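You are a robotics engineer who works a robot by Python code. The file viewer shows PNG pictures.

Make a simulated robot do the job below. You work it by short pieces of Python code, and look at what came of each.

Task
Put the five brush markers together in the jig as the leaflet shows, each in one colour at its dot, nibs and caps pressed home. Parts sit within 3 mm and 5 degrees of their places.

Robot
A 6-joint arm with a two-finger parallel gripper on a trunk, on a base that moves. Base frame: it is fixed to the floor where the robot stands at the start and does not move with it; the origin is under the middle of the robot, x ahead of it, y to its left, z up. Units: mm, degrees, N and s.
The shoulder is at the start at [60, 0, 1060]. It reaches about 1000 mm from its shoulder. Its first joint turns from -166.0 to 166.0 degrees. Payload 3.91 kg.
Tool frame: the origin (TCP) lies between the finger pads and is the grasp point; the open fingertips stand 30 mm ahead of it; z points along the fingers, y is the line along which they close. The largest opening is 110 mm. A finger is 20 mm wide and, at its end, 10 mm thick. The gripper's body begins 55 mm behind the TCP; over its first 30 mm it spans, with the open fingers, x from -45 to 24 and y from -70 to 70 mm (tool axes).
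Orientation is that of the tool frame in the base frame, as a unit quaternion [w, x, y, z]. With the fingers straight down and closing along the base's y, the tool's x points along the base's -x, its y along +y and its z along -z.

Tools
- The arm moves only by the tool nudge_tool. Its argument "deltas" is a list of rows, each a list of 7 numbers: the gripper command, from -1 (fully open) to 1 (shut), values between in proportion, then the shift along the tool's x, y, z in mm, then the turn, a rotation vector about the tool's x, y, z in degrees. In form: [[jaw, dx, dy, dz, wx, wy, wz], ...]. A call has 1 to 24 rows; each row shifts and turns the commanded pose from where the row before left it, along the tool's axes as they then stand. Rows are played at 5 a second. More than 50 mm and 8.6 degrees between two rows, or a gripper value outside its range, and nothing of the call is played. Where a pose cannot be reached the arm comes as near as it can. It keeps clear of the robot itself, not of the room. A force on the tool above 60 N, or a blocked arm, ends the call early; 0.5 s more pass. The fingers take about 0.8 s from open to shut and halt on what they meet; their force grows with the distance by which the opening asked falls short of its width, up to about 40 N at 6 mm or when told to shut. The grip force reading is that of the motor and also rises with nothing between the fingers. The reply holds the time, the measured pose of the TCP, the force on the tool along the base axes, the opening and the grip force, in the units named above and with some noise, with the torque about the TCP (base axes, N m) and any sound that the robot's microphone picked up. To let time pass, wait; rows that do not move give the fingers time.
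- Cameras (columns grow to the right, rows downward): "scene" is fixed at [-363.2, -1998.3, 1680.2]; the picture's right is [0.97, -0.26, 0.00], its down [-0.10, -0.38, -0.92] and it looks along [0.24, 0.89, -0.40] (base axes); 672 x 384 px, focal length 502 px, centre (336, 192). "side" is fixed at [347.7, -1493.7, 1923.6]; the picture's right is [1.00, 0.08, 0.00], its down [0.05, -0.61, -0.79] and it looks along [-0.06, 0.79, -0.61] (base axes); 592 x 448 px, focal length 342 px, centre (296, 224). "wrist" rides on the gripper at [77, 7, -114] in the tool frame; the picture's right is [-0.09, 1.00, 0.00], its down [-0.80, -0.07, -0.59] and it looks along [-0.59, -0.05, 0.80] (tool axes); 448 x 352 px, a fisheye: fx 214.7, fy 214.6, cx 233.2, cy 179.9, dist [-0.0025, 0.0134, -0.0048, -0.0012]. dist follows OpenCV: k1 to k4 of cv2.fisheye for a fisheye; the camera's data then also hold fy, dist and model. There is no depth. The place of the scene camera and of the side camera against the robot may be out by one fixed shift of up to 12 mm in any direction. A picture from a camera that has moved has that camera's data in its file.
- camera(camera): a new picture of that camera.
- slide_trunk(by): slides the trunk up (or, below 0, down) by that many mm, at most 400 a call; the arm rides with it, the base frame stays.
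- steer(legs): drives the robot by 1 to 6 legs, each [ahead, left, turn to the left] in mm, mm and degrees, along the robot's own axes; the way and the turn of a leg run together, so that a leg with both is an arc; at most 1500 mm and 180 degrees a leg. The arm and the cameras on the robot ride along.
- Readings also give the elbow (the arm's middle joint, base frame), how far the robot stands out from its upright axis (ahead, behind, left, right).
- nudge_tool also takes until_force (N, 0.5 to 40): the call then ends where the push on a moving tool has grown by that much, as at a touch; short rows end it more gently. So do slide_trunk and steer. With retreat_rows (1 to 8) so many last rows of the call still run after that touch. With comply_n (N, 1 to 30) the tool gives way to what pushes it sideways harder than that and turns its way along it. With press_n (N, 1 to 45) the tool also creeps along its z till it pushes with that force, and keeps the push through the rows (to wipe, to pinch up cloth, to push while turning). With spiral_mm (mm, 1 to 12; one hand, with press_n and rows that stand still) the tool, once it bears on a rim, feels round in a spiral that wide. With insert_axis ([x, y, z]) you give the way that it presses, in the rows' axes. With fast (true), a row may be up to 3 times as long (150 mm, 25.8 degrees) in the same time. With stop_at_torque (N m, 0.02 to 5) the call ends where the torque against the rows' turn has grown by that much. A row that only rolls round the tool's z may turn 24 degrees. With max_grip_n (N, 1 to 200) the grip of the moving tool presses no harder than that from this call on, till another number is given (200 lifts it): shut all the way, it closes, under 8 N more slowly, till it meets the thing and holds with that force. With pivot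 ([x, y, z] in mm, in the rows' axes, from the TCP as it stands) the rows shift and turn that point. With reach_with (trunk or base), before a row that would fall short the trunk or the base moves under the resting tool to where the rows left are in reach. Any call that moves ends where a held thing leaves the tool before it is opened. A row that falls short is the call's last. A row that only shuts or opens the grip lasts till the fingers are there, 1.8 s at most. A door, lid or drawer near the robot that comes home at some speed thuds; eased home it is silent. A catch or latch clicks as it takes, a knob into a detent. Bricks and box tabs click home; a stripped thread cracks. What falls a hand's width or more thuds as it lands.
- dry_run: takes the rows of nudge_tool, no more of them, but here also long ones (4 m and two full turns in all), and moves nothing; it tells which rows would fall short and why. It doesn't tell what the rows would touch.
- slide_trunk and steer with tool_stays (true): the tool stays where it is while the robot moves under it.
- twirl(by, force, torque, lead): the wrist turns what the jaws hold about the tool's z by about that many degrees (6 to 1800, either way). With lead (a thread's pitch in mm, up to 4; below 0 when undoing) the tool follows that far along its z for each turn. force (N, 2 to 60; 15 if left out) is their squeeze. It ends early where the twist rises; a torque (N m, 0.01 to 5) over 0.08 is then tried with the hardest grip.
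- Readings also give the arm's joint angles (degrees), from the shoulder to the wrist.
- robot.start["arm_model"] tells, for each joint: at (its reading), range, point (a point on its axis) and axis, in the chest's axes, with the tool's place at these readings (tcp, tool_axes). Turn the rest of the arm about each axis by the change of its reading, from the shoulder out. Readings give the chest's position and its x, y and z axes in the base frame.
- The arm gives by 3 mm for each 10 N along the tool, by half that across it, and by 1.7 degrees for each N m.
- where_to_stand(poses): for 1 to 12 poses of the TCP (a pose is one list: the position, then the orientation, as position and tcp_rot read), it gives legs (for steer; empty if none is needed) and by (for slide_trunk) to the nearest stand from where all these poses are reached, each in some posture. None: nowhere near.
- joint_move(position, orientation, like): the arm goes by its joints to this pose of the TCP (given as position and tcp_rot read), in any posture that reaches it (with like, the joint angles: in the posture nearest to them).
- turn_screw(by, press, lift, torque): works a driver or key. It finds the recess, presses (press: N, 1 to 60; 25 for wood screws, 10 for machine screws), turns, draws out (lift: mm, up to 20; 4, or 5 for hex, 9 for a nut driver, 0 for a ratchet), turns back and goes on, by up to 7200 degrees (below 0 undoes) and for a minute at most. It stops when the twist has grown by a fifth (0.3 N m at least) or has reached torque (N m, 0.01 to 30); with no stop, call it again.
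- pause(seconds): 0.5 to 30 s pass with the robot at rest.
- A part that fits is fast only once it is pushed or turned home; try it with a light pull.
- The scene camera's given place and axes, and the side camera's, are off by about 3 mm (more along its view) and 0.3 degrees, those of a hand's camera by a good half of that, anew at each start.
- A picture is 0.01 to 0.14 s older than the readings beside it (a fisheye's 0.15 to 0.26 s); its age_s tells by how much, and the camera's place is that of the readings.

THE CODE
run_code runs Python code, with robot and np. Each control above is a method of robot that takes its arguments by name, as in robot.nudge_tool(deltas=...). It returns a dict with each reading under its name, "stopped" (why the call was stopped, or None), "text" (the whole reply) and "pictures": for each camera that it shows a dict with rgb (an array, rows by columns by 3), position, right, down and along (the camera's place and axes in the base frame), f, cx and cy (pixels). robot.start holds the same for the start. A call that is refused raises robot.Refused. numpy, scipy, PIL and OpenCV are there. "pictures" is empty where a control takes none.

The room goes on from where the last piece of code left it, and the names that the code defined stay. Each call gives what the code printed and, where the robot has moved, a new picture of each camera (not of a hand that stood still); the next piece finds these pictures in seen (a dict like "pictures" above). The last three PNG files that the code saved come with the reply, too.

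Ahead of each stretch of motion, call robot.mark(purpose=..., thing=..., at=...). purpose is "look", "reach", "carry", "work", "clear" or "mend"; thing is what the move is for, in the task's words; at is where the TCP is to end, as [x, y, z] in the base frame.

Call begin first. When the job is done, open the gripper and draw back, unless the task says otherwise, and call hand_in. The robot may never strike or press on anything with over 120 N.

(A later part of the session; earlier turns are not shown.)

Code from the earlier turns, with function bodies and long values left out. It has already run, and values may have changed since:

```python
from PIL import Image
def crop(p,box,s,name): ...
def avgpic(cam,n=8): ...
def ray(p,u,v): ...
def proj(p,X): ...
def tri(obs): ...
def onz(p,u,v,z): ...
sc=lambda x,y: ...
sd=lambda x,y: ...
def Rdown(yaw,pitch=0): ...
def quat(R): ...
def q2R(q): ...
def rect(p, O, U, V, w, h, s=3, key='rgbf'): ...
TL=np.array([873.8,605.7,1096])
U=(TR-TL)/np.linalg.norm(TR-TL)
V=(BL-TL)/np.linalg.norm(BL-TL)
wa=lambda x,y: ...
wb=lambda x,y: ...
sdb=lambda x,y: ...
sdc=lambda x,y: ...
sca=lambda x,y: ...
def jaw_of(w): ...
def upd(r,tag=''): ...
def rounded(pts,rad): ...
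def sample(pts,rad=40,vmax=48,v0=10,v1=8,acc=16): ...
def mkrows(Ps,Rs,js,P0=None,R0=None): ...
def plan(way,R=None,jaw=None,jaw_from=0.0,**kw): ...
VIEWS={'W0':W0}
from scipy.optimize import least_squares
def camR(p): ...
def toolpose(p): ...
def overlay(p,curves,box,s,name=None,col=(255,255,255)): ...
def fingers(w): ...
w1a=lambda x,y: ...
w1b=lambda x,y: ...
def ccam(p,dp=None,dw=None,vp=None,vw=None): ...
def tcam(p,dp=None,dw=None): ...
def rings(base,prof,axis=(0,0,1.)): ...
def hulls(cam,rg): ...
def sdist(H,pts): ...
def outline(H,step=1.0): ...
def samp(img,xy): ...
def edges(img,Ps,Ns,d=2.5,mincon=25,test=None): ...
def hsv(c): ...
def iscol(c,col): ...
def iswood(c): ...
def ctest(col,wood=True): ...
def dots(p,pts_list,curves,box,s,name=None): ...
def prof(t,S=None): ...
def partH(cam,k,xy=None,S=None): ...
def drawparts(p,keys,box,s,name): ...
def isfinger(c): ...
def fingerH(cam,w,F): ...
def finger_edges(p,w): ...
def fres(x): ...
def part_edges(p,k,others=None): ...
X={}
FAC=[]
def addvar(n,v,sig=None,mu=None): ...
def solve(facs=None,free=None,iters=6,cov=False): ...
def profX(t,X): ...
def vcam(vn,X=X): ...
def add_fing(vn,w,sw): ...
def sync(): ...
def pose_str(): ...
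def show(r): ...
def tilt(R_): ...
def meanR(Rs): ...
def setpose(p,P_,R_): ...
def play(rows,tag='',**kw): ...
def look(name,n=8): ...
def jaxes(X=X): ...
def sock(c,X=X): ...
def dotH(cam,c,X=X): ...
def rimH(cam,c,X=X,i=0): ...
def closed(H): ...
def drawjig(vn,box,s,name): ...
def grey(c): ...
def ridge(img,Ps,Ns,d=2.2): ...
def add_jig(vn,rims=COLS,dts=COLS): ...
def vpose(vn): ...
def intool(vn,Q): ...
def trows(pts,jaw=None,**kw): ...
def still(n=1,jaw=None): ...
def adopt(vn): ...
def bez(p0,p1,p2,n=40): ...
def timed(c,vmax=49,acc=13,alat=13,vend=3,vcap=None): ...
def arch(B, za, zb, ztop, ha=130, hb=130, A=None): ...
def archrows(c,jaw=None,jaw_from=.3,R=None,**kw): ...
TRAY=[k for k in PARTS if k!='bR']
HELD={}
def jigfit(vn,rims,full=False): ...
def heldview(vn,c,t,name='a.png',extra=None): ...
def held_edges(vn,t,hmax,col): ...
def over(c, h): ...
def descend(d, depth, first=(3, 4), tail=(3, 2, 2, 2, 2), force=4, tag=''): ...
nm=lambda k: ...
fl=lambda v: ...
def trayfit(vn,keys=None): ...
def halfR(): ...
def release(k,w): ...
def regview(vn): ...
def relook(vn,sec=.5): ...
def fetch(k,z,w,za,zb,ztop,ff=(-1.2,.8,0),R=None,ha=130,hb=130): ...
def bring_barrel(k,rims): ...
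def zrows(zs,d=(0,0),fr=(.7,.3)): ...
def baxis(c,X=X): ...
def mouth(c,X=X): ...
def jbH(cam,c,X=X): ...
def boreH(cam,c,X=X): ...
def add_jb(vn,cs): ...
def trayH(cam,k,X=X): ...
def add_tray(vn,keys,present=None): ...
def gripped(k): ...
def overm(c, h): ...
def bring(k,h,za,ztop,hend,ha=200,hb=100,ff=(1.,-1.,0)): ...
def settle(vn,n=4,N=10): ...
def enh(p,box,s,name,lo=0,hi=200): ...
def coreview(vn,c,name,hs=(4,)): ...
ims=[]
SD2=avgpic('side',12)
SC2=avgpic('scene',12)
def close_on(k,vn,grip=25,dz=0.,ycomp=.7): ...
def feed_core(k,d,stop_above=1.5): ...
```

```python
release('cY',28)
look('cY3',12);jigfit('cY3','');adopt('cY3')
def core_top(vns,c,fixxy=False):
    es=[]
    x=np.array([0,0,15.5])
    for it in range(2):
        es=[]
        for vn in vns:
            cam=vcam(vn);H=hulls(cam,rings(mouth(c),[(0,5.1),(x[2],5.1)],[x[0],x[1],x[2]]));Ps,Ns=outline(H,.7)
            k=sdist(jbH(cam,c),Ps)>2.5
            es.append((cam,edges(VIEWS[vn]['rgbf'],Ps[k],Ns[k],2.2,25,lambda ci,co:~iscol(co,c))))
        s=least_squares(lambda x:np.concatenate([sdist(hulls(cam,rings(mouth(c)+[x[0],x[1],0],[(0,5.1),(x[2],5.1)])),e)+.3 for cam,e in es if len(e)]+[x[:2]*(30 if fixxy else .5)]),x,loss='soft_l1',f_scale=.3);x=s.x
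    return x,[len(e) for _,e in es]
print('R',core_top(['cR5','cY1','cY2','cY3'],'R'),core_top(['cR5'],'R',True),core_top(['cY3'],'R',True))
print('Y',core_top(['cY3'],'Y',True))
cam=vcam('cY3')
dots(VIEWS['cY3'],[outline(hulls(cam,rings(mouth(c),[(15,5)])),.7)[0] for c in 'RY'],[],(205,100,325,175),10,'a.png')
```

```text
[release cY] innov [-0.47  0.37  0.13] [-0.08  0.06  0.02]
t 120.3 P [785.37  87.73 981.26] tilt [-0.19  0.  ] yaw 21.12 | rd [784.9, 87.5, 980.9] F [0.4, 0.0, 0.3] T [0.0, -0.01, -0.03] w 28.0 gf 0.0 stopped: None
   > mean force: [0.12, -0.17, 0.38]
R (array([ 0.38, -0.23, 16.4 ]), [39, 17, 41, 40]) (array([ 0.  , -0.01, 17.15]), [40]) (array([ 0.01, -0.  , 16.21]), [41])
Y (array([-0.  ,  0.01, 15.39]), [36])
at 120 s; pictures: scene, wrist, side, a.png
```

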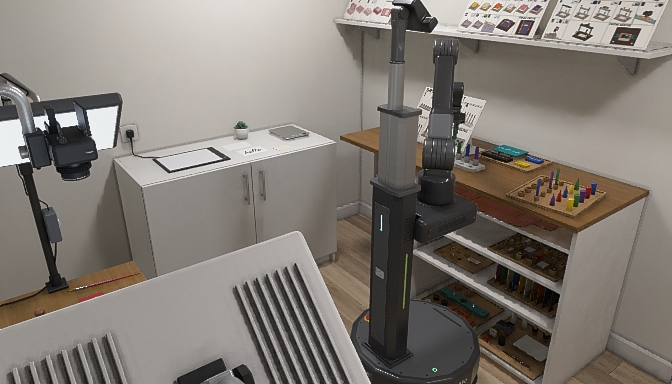

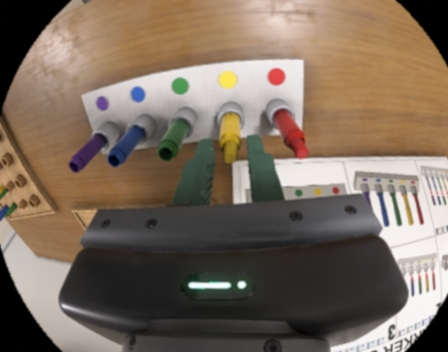

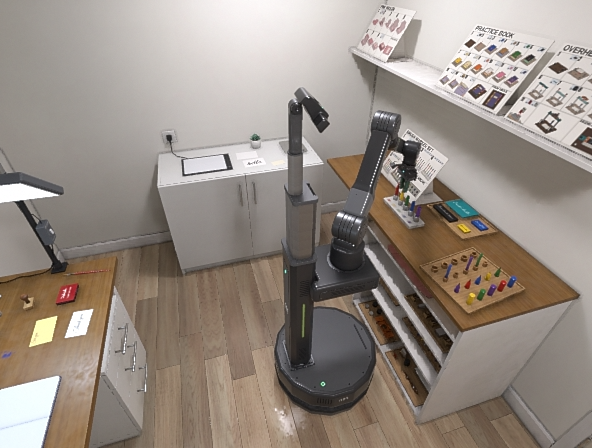

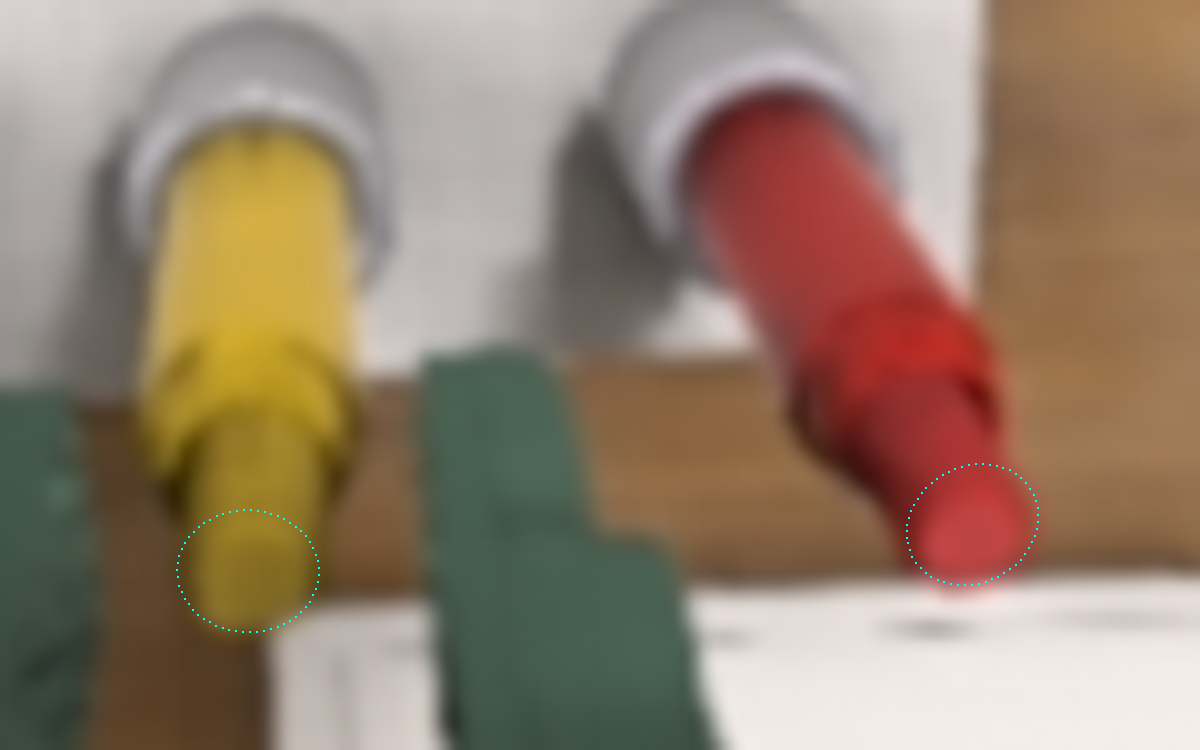

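```python
def close_on(k,vn,grip=25,dz=0.):
    b=intool(vn,np.r_[X[k],X['z0'][0]]);adopt(vn)
    dx=b[0] if abs(b[0])>1.5 else 0.
    dy=max(b[1]-.9,.25) if b[1]>.7 else (b[1]*.7 if b[1]<-.6 else 0.)
    rows=([[1,float(dx),float(dy),float(dz),0,0,0]] if (dx or dy or dz) else [])+[[1,0,0,0,0,0,0]]
    r=play(rows,'grip '+k,max_grip_n=grip)
    HELD.update(k=k,b=np.array([b[0]-dx,0,b[2]-dz]));return r
def core_cycle(k):
    c=k[1]
    b=fetch(k,957,28,995,992,1038,ff=(-1.3,1.3,0));assert np.abs(b[:2]).max()<4
    close_on(k,k+'0',grip=20);gripped(k);HELD['b'][2]-=1.2
    m=bring(k,12,20,1094,-74,ff=(2.,-1.,0))
    heldview(k+'1',c,'c',extra=[outline(boreH(vcam(k+'1'),c),.7)[0]])
    enh(VIEWS[k+'1'],(218,98,246,135),16,'c.png',hi=200)
    return m
def ycmd(d): return min(d+.95,-.2) if d<-.6 else (d if d>.5 else 0.)
m=core_cycle('cG')
```

```text
[to cG] innov [ 0.27 -2.01  2.26] [ 0.02 -0.23 -0.03]
t 125.0 P [1038.22 -375.89  959.25] tilt [-0.12  0.01] yaw 21.11 | rd [1038.7, -375.9, 958.8] F [0.0, 0.6, 0.2] T [0.01, -0.02, -0.03] w 28.0 gf 0.1 stopped: None
view corr [-0.29 -1.38  0.48  0.04 -0.08  0.09] part in tool [ -1.81   1.22 111.36] [('cP', 0.79), ('cG', 0.48), ('nR', 0.33), ('nB', 0.18), ('nY', 0.38), ('kY', 0.75), ('kG', 0.29), ('kP', 0.15), ('kR', 0.34), ('kB', 0.45)]
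[grip cG] innov [ 0.21  2.48 -0.64] [ 0.11  0.07 -0.02]
t 126.4 P [1039.81 -373.6   959.74] tilt [-0.1   0.05] yaw 21.10 | rd [1040.3, -374.3, 959.2] F [-1.2, -0.3, -0.6] T [0.0, 0.03, 0.01] w 13.1 gf 0.2 stopped: None
after grip: foot in tool [  0.51   0.66 111.22] before [  0.     0.   111.36]
[carry cG] innov [-1.54  4.21 -2.27] [-0.12  0.06  0.02]
t 130.2 P [ 805.47   42.81 1068.94] tilt [-0.12  0.02] yaw 21.11 | rd [806.2, 42.3, 1068.5] F [-0.4, 0.0, -0.1] T [-0.01, 0.0, -0.01] w 9.2 gf 22.6 stopped: None
view corr [-0.09  0.46 -0.3   0.02  0.01 -0.02] mouth in tool [  1.81  -3.18 119.03] held [  0.51   0.   110.02] [0.15, 0.11, 0.18, 0.2, 0.08]
at 131 s; pictures: scene, wrist, side, b.png, a.png, c.png
```

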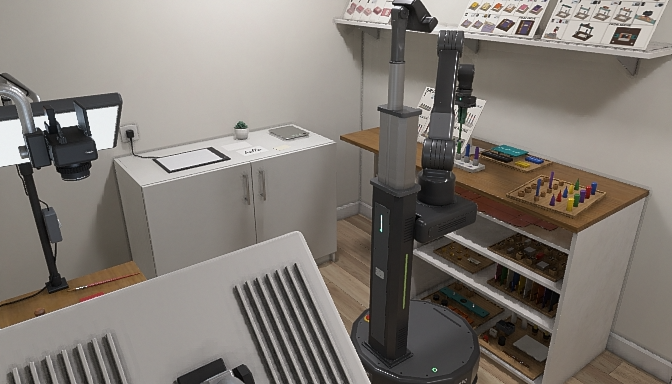

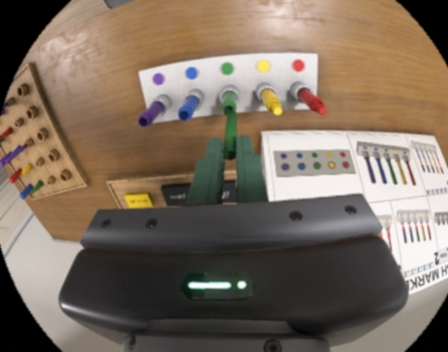

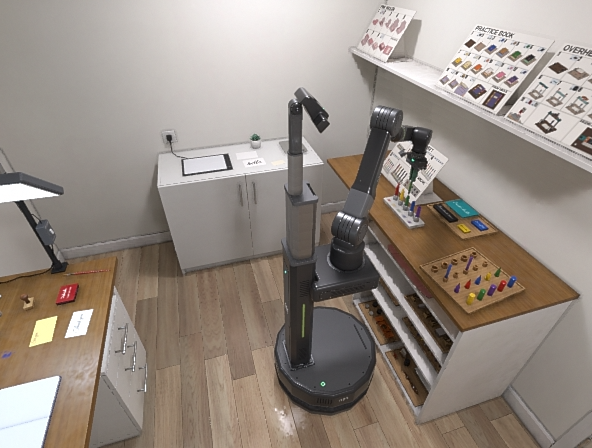

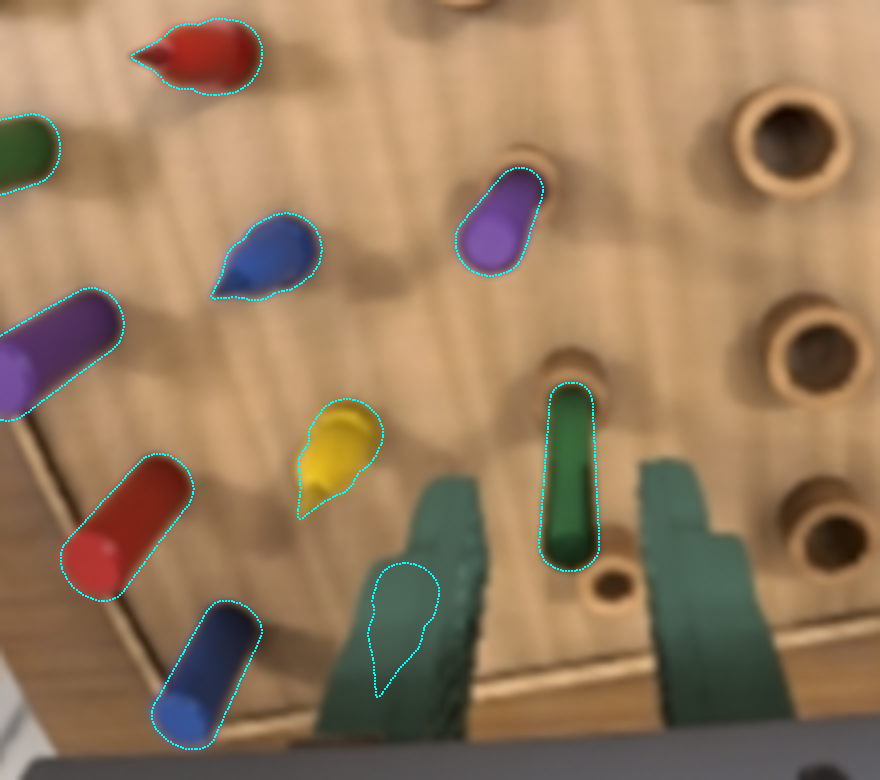

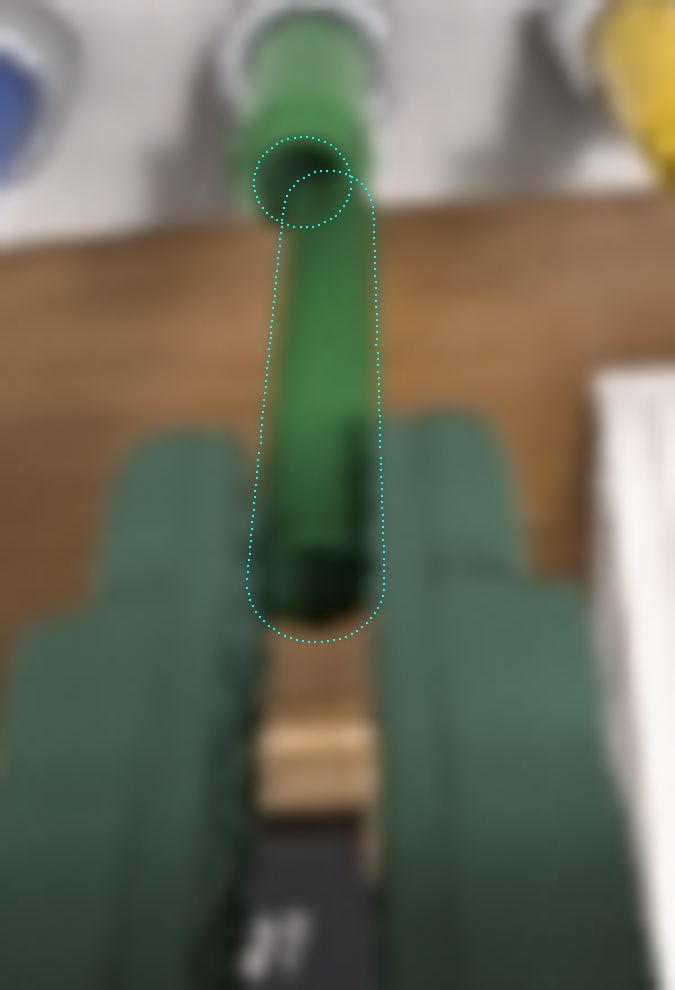

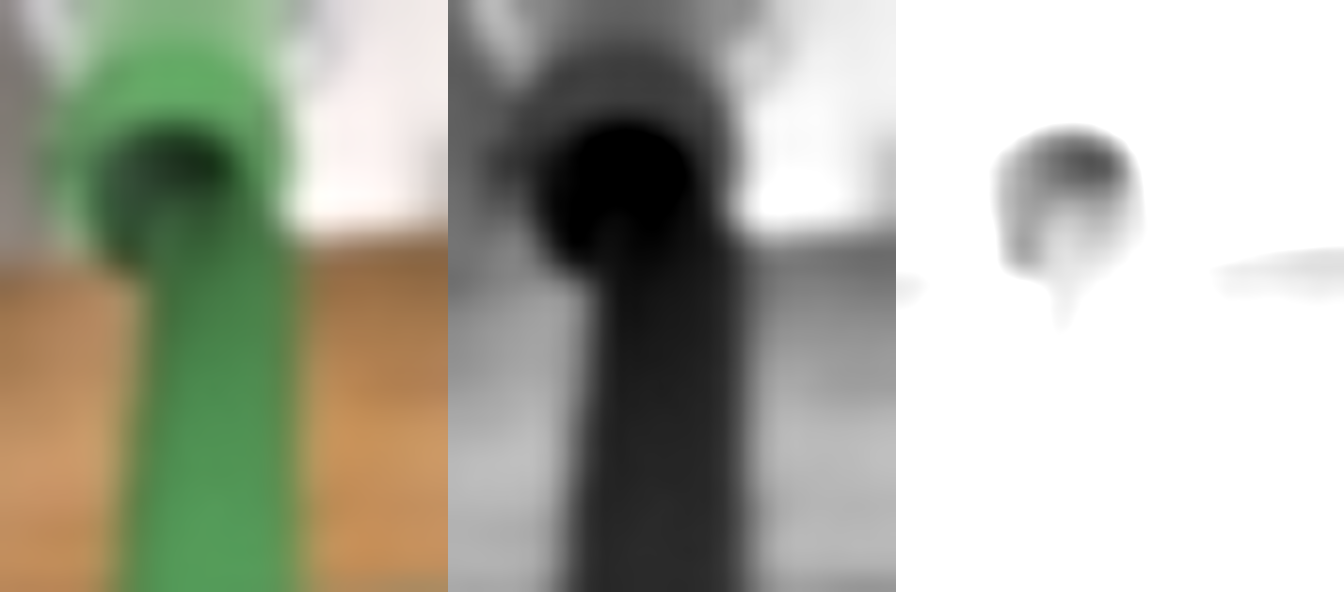

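```python
def close_on(k,vn,grip=25,dz=0.):
    b=intool(vn,np.r_[X[k],X['z0'][0]]);adopt(vn)
    dx=b[0] if abs(b[0])>1.5 else 0.
    dy=max(b[1]-.8,.3) if b[1]>.7 else (b[1]*.7 if b[1]<-.6 else 0.)
    rows=([[1,float(dx),float(dy),float(dz),0,0,0]] if (dx or dy or dz) else [])+[[1,0,0,0,0,0,0]]*2
    r=play(rows,'grip '+k,max_grip_n=grip)
    for _ in range(3):
        if r['gripper_force']>.7*min(grip,38): break
        r=play(still(2),'grip wait')
    assert r['gripper_force']>.7*min(grip,38) and r['gripper_width']>5
    HELD.update(k=k,b=np.array([b[0]-dx,0,b[2]-dz]));return r
def feed_core(k,d):
    c=k[1];m=intool(k+'1',mouth(c));gap=m[2]-HELD['b'][2];D=min(gap+75.3+3.5,m[2]-30.5)
    head=[(gap-4.5)/2,(gap-4.5)/2,1.5,1.5,1.5,1.5,3];tail=[3,2,1.5,1.5,1.5,1];mid=D-sum(head)-sum(tail)
    r=play(zrows(head+[mid/6]*6+tail,d),k+' in',until_force=4)
    vn=k+'2';look(vn);jigfit(vn,'');adopt(vn);m=intool(vn,mouth(c));dep=HELD['b'][2]-m[2];print('mouth',m,'core depth',dep)
    return dep
dep=feed_core('cG',(1.7,-2.6));assert dep>72
release('cG',28)
m=core_cycle('cB')
```

```text
[cG in] innov [ 0.17 -0.97  1.98] [-0.07  0.08  0.01]
t 136.6 P [804.48  39.09 982.36] tilt [-0.17 -0.04] yaw 21.12 | rd [804.4, 39.2, 982.2] F [0.7, 0.2, 0.1] T [0.0, -0.02, 0.01] w 9.2 gf 22.4 stopped: stopped in row 19: the force on the tool changed by as much as was asked; the commanded pose now lies on the row's line, as far along as the tool got
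   > stopped in row 19: the force on the tool changed by as much as was asked; the commanded pose now lies on the row's line, as far along as the tool got
mouth [ 0.89 -0.51 33.41] core depth 76.61704018491507
[release cG] innov [ 0.03 -2.18  0.36] [-0.04  0.08  0.01]
t 137.7 P [805.07  38.15 982.67] tilt [-0.2  -0.06] yaw 21.12 | rd [804.9, 38.2, 982.7] F [-0.2, -1.0, -0.3] T [-0.03, -0.01, -0.02] w 28.2 gf 0.1 stopped: None
   > mean force: [0.09, 0.01, 0.15]
[to cB] innov [ 1.43 -0.08  0.94] [-0.03 -0.02  0.02]
t 142.1 P [ 891.19 -453.5   957.63] tilt [-0.2  -0.07] yaw 21.13 | rd [891.9, -453.3, 957.2] F [-0.3, 0.6, 0.0] T [0.01, -0.02, 0.01] w 28.2 gf 0.0 stopped: None
view corr [ 1.21 -1.7  -0.13 -0.02 -0.    0.07] part in tool [  0.44   1.05 109.05] [('cB', 0.45), ('nP', 0.41), ('kY', 0.41), ('kG', 0.46)]
[grip cB] innov [-0.61  0.58  0.75] [-0.01 -0.19  0.03]
t 144.4 P [ 892.3  -454.74  957.9 ] tilt [-0.14 -0.07] yaw 21.14 | rd [891.6, -453.2, 957.4] F [0.5, 0.1, 2.2] T [0.02, 0.01, 0.0] w 9.1 gf 22.5 stopped: None
   > mean force: [0.22, 0.04, 1.84]
after grip: foot in tool [  0.43   0.9  109.51] before [  0.44   0.   109.05]
[carry cB] innov [-2.16 -0.31  0.45] [-0.04 -0.08  0.01]
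t 148.8 P [ 823.66   -9.31 1069.76] tilt [-0.12 -0.08] yaw 21.14 | rd [824.2, -9.4, 1069.1] F [-0.3, -0.4, 0.7] T [0.03, -0.02, -0.01] w 9.1 gf 23.2 stopped: None
view corr [ 0.33  0.69 -0.42  0.   -0.02 -0.02] mouth in tool [  0.46   0.8  120.29] held [  0.43   0.   108.31] [0.14, 0.1, 0.17, 0.19, 0.1]
at 149 s; pictures: scene, wrist, side, b.png, a.png, c.png
```

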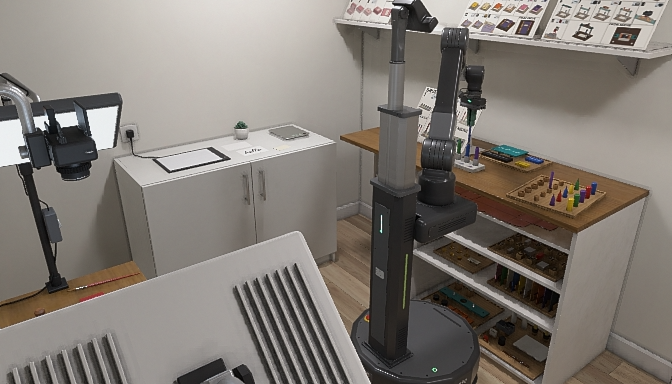

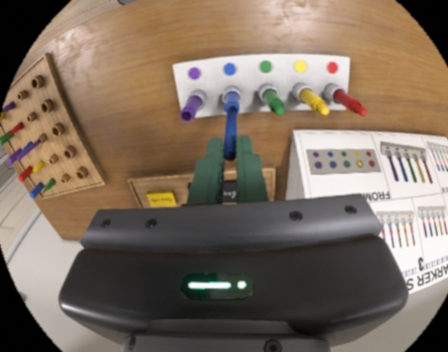

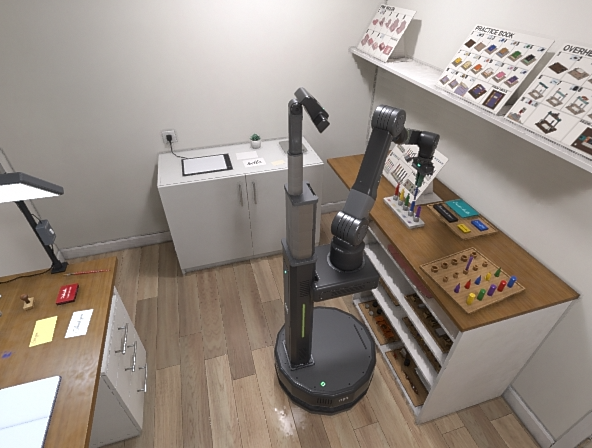

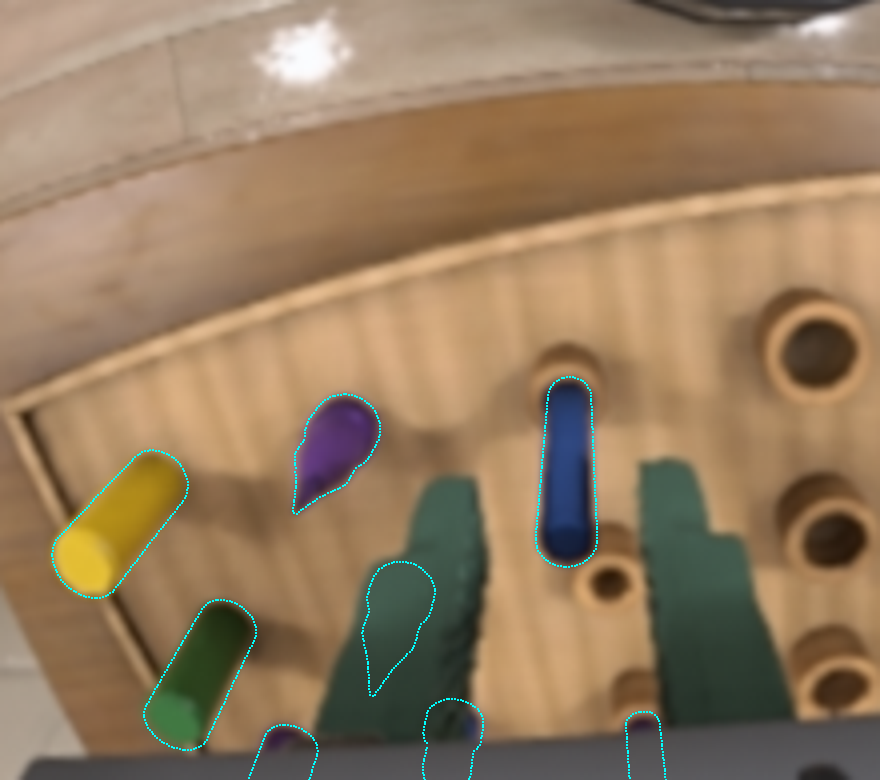

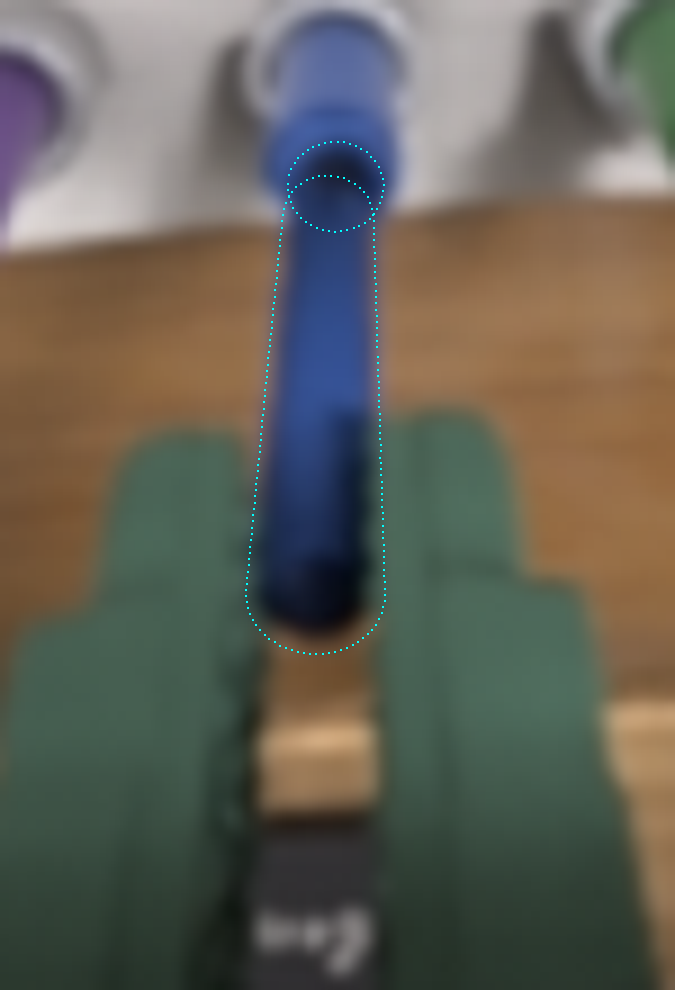

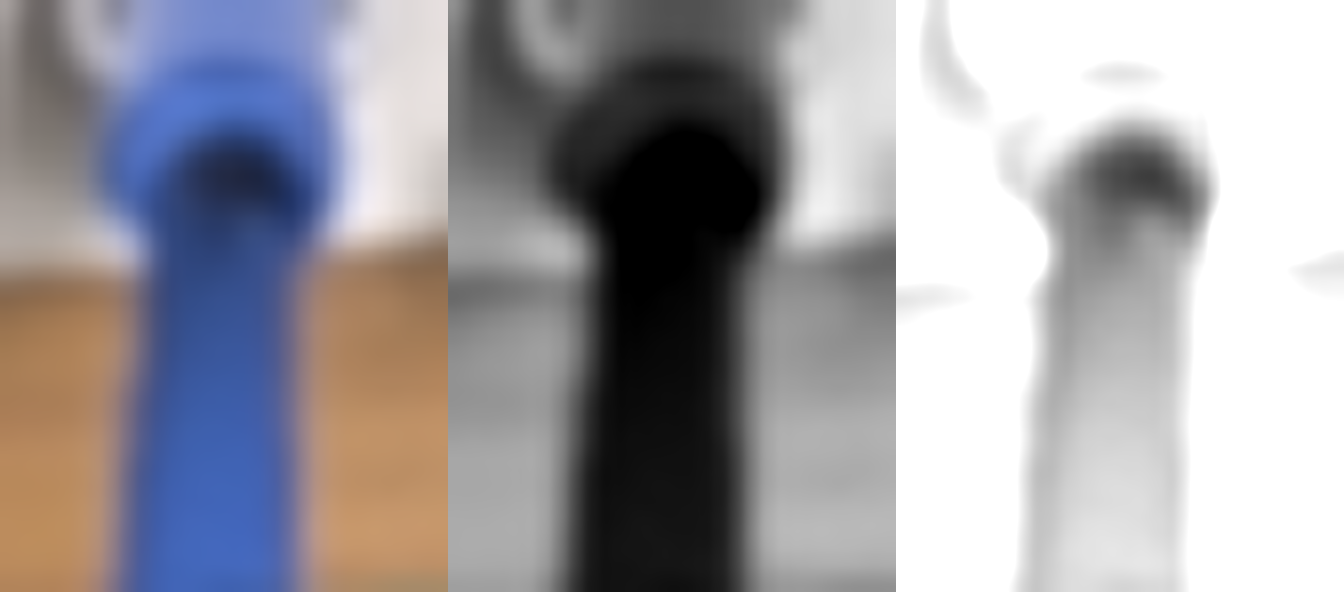

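```python
dep=feed_core('cB',(.2,.8));assert dep>72
release('cB',28)
m=core_cycle('cP')
```

```text
[cB in] innov [-1.12  1.39  2.39] [-0.13 -0.07 -0.09]
t 154.9 P [822.28  -6.89 982.05] tilt [-0.07 -0.17] yaw 21.09 | rd [822.3, -7.0, 982.1] F [0.4, -0.5, -0.3] T [-0.06, -0.01, 0.05] w 9.1 gf 22.9 stopped: stopped in row 19: the force on the tool changed by as much as was asked; the commanded pose now lies on the row's line, as far along as the tool got
   > stopped in row 19: the force on the tool changed by as much as was asked; the commanded pose now lies on the row's line, as far along as the tool got
mouth [ 0.57 -1.4  33.08] core depth 75.22415770676636
[release cB] innov [-0.81 -1.07  0.36] [ 0.28 -0.02 -0.  ]
t 155.5 P [822.96  -7.08 982.35] tilt [-0.06 -0.05] yaw 21.09 | rd [821.8, -7.3, 982.1] F [-1.2, -0.7, 0.5] T [0.0, 0.0, 0.01] w 28.1 gf 0.1 stopped: None
   > mean force: [0.06, 0.15, -0.08]
[to cP] innov [-0.13  0.96  0.5 ] [0.22 0.01 0.02]
t 159.6 P [ 988.62 -399.9   957.31] tilt [-0.06  0.02] yaw 21.10 | rd [989.3, -398.7, 956.3] F [0.3, 0.2, 0.0] T [0.02, 0.01, -0.02] w 28.1 gf 0.1 stopped: None
view corr [ 1.53 -1.7   0.23 -0.01  0.01  0.09] part in tool [  0.07  -0.28 109.05] [('cP', 0.5), ('nP', 0.39), ('nR', 0.22), ('nB', 0.26), ('kY', 0.35), ('kG', 0.23), ('kP', 0.26), ('kR', 0.37)]
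[grip cP] innov [-1.31  1.69 -0.14] [ 0.08 -0.01  0.  ]
t 161.9 P [ 988.76 -399.77  957.61] tilt [-0.06  0.08] yaw 21.10 | rd [989.5, -398.9, 956.3] F [-1.5, 0.4, 1.0] T [-0.03, 0.03, 0.03] w 8.9 gf 22.4 stopped: None
   > mean force: [-0.1, -0.16, 0.11]
after grip: foot in tool [  0.11  -0.17 109.33] before [  0.07   0.   109.05]
[carry cP] innov [-2.38  1.05 -2.49] [-0.03 -0.04 -0.04]
t 165.8 P [ 841.71  -57.99 1066.83] tilt [-0.05  0.07] yaw 21.09 | rd [842.2, -57.6, 1066.7] F [-0.3, 0.4, -0.1] T [-0.06, -0.01, -0.03] w 8.9 gf 23.1 stopped: None
view corr [ 0.52  0.26 -0.53 -0.04 -0.03  0.  ] mouth in tool [  0.36   0.12 117.17] held [  0.11   0.   108.13] [0.13, 0.11, 0.17, 0.17, 0.1]
at 166 s; pictures: scene, wrist, side, b.png, a.png, c.png
```

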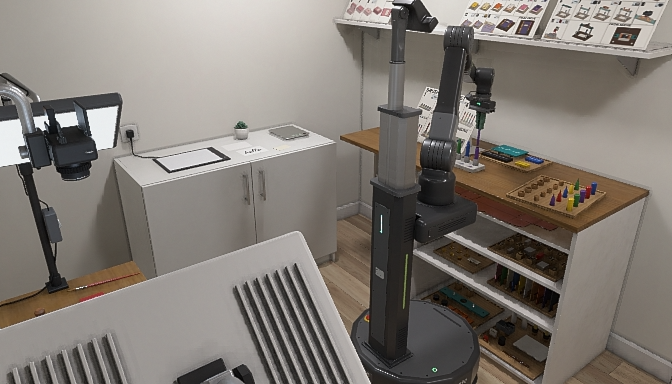

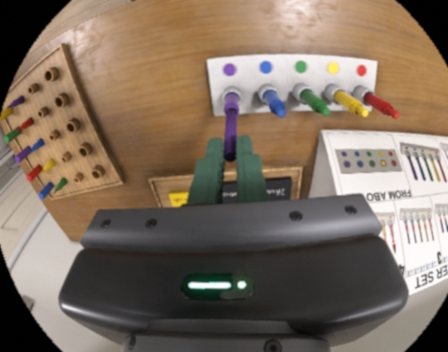

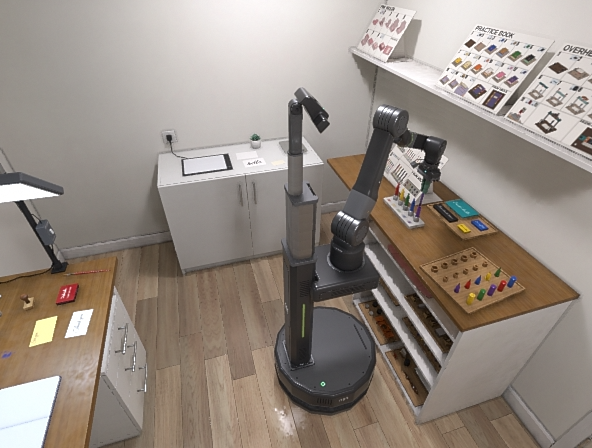

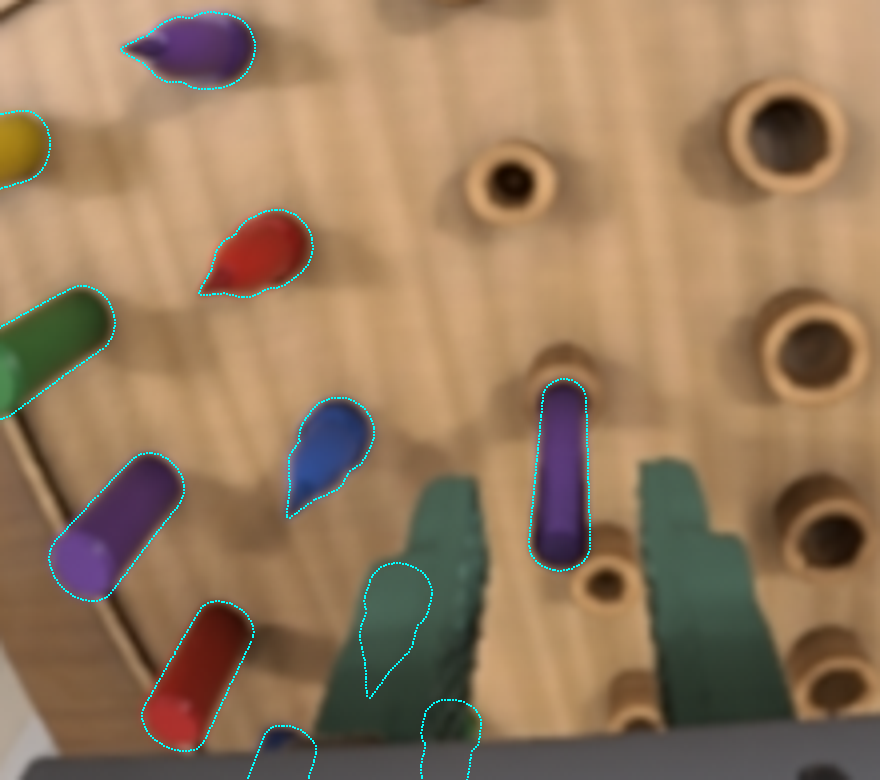

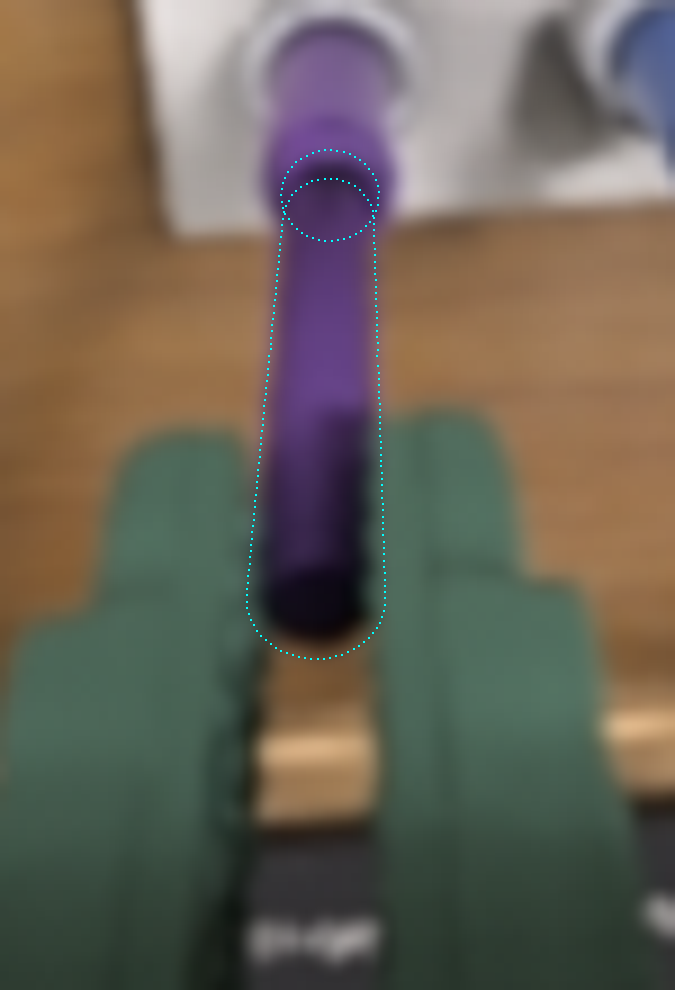

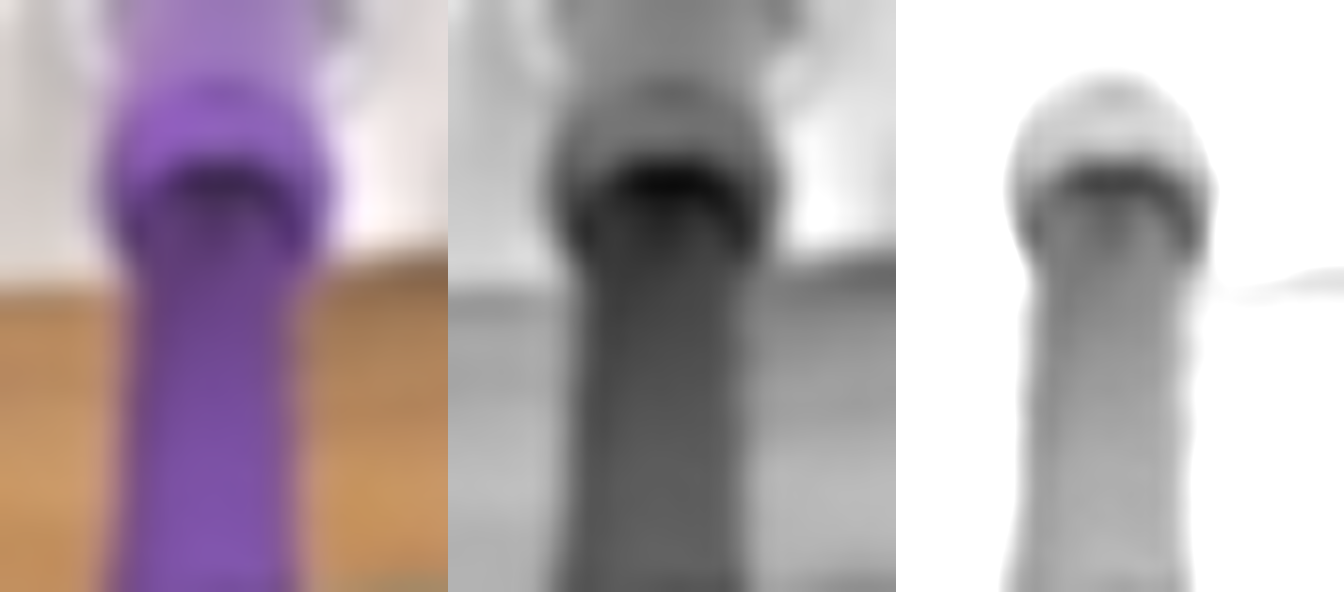

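```python
dep=feed_core('cP',(0.,.4));assert dep>72
release('cP',30)
look('cP3',12);jigfit('cP3','');adopt('cP3')
for c,vs in dict(R=['cY3','cG2','cB2','cP1'],Y=['cG2','cB2','cP3','cP1'],G=['cB2','cP3','cP1'],B=['cP3','cP1'],P=['cP3']).items(): print(c,core_top(vs,c,len(vs)<2))
crop(VIEWS['cP3'],(190,70,448,200),5,'a.png')
# nib shape from the side, best views
def nibview(vn,k):
    cam=vcam(vn);a=np.r_[X[k],X['z0'][0]];d=a-cam['position'];d[2]=0;d/=np.linalg.norm(d);t=np.cross([0,0,1.],d)
    return rect(cam,a+t*20+[0,0,62],-t,np.array([0,0,-1.]),40,76,7)
Image.fromarray(np.hstack([nibview(*a) for a in [('W2','nP'),('W2','nB'),('bY0','nB'),('bY0','nG'),('bG0','nP')]])).save('b.png')
print(X['sn'],X['sk'])
```

```text
[cP in] innov [0.17 1.15 1.78] [-0.03  0.02  0.04]
t 171.7 P [842.13 -56.66 981.44] tilt [-0.05  0.06] yaw 21.09 | rd [841.3, -56.0, 980.6] F [-0.3, -0.4, 0.3] T [0.01, -0.05, -0.01] w 8.9 gf 22.5 stopped: None
mouth [ 1.29 -0.57 32.43] core depth 75.70071633982104
[release cP] innov [-0.62 -0.15 -0.66] [-0.07  0.02 -0.  ]
t 172.2 P [842.7  -56.59 981.42] tilt [-0.05  0.04] yaw 21.09 | rd [842.7, -56.9, 979.9] F [-0.5, -0.1, 0.3] T [-0.01, -0.02, 0.04] w 29.8 gf 0.1 stopped: None
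   > mean force: [-0.31, 0.09, -0.24]
R (array([ 0.89,  0.25, 15.32]), [40, 41, 40, 23])
Y (array([ 0.12,  0.54, 15.31]), [39, 42, 41, 22])
G (array([-0.31,  0.52, 14.78]), [37, 40, 20])
B (array([-0.23,  0.35, 15.06]), [38, 15])
P (array([-0.  ,  0.01, 14.96]), [36])
[51.58 10.05  7.62  7.92 25.28 37.18  3.94] [49.92 10.44]
at 172 s; pictures: scene, wrist, side, a.png, b.png
```

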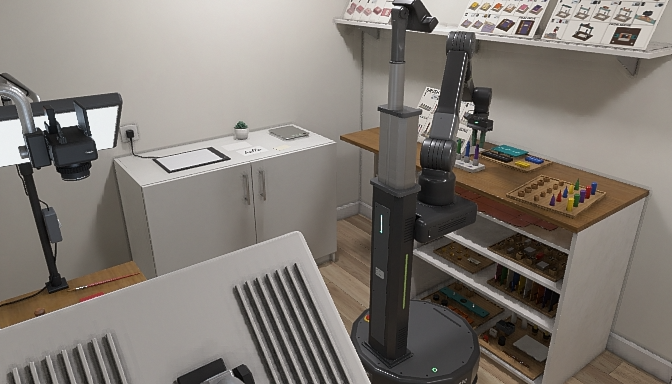

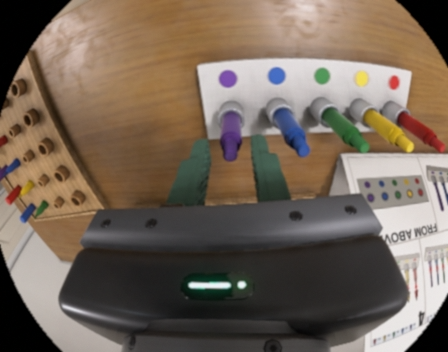

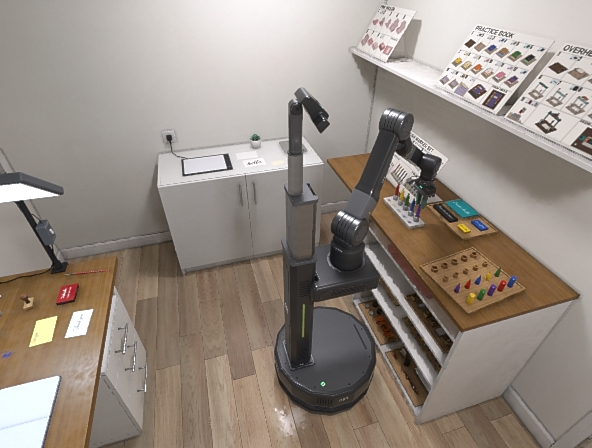

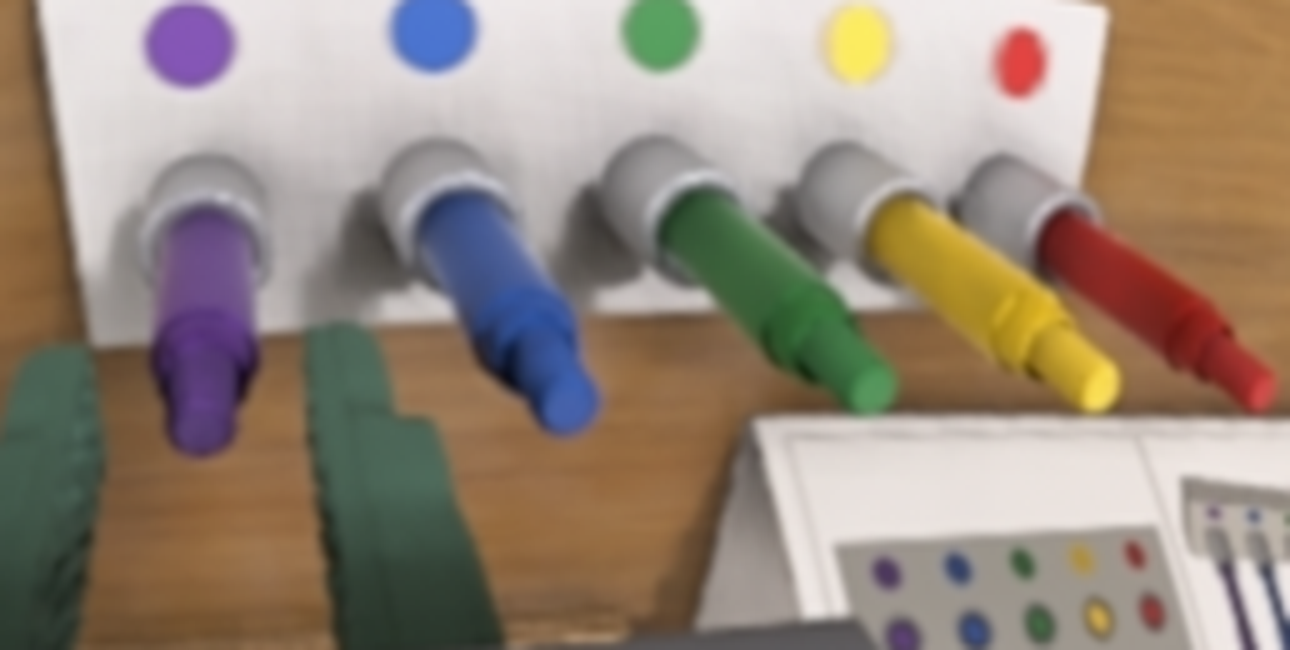

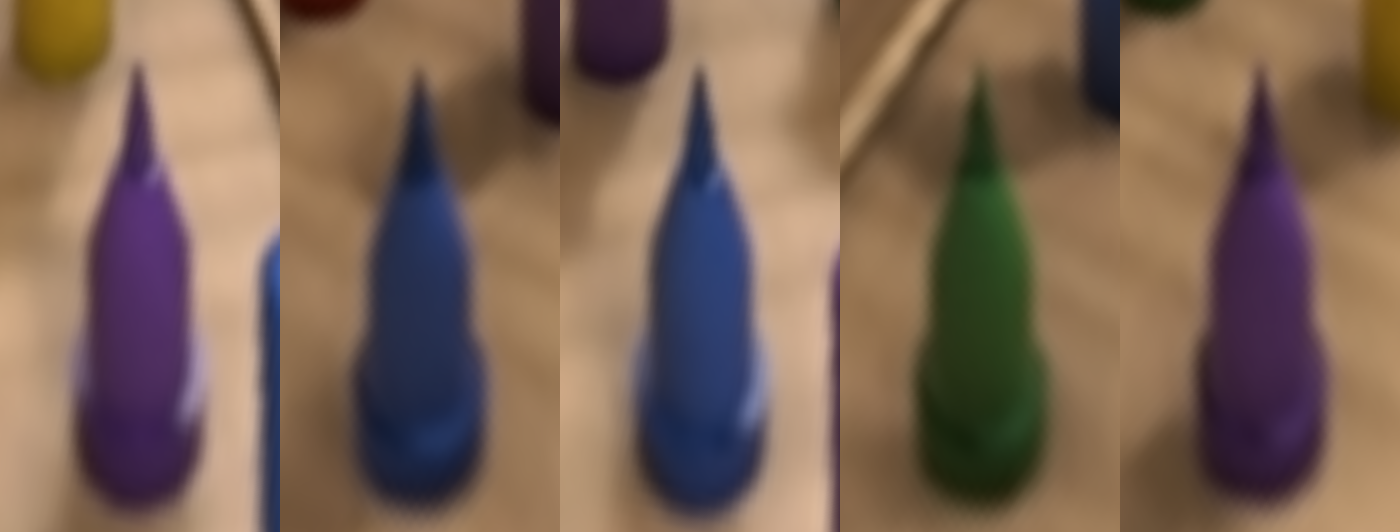

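```python
def fetch2(k,zt,w,za,zb,ztop,ff=(-1.,1.,0),R=None,up=16):
    # zt: the part's foot in the tool frame at the grasp
    tgt=np.r_[X[k],X['z0'][0]+zt]
    rows=archrows(arch(tgt+ff+[0,0,up],za,zb,ztop),jaw=jaw_of(w),R=R,vend=6)
    robot.mark(purpose="reach",thing=nm(k),at=fl(tgt))
    r=play(rows,'to '+k);assert r['stopped'] is None
    vn=k+'a';look(vn,5);trayfit(vn);adopt(vn);b=intool(vn,np.r_[X[k],X['z0'][0]]);print('first look',b);assert np.abs(b[:2]).max()<5
    d=b[2]-zt-.5
    r=play(zrows([d*.4,d*.4,d*.2],(b[0],b[1]-.9))+still(2),'down '+k);assert r['stopped'] is None
    vn=k+'0';look(vn);trayfit(vn);solve([f for f in FAC if f['view']==vn or f['part']==k],free=[vn,k])
    b=intool(vn,np.r_[X[k],X['z0'][0]]);print('view corr',X[vn],'part in tool',b,[(f['part'],round(f['rms'],2)) for f in FAC if f['view']==vn])
    dots(VIEWS[vn],[outline(trayH(vcam(vn),q),.7)[0] for q in TRAY],[],(90,20,310,215),5,'b.png')
    return b
b=fetch2('nR',40.5,34,1000,935,(1035,1000))
```

```text
[to nR] innov [0.7  0.36 0.26] [0.1  0.03 0.01]
t 176.6 P [ 971.44 -484.56  905.27] tilt [-0.06  0.07] yaw 21.09 | rd [971.9, -484.0, 904.6] F [0.3, 0.1, 0.9] T [0.01, 0.01, 0.03] w 34.1 gf 0.1 stopped: None
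first look [ 0.97  1.52 56.07]
[down nR] innov [-1.04  2.42 -0.15] [ 0.06  0.03 -0.01]
t 177.6 P [ 972.   -484.17  889.55] tilt [-0.07  0.08] yaw 21.09 | rd [971.0, -483.7, 889.3] F [-0.9, -0.4, -0.6] T [-0.01, -0.02, 0.02] w 34.1 gf 0.1 stopped: None
   > mean force: [0.41, 0.17, 0.06]
view corr [ 0.49 -1.05  0.3  -0.09  0.05  0.1 ] part in tool [ 0.46 -0.45 41.16] [('nP', 0.68), ('nR', 0.51), ('nB', 0.29), ('kY', 0.28), ('kG', 0.53)]
at 178 s; pictures: scene, wrist, side, b.png
```

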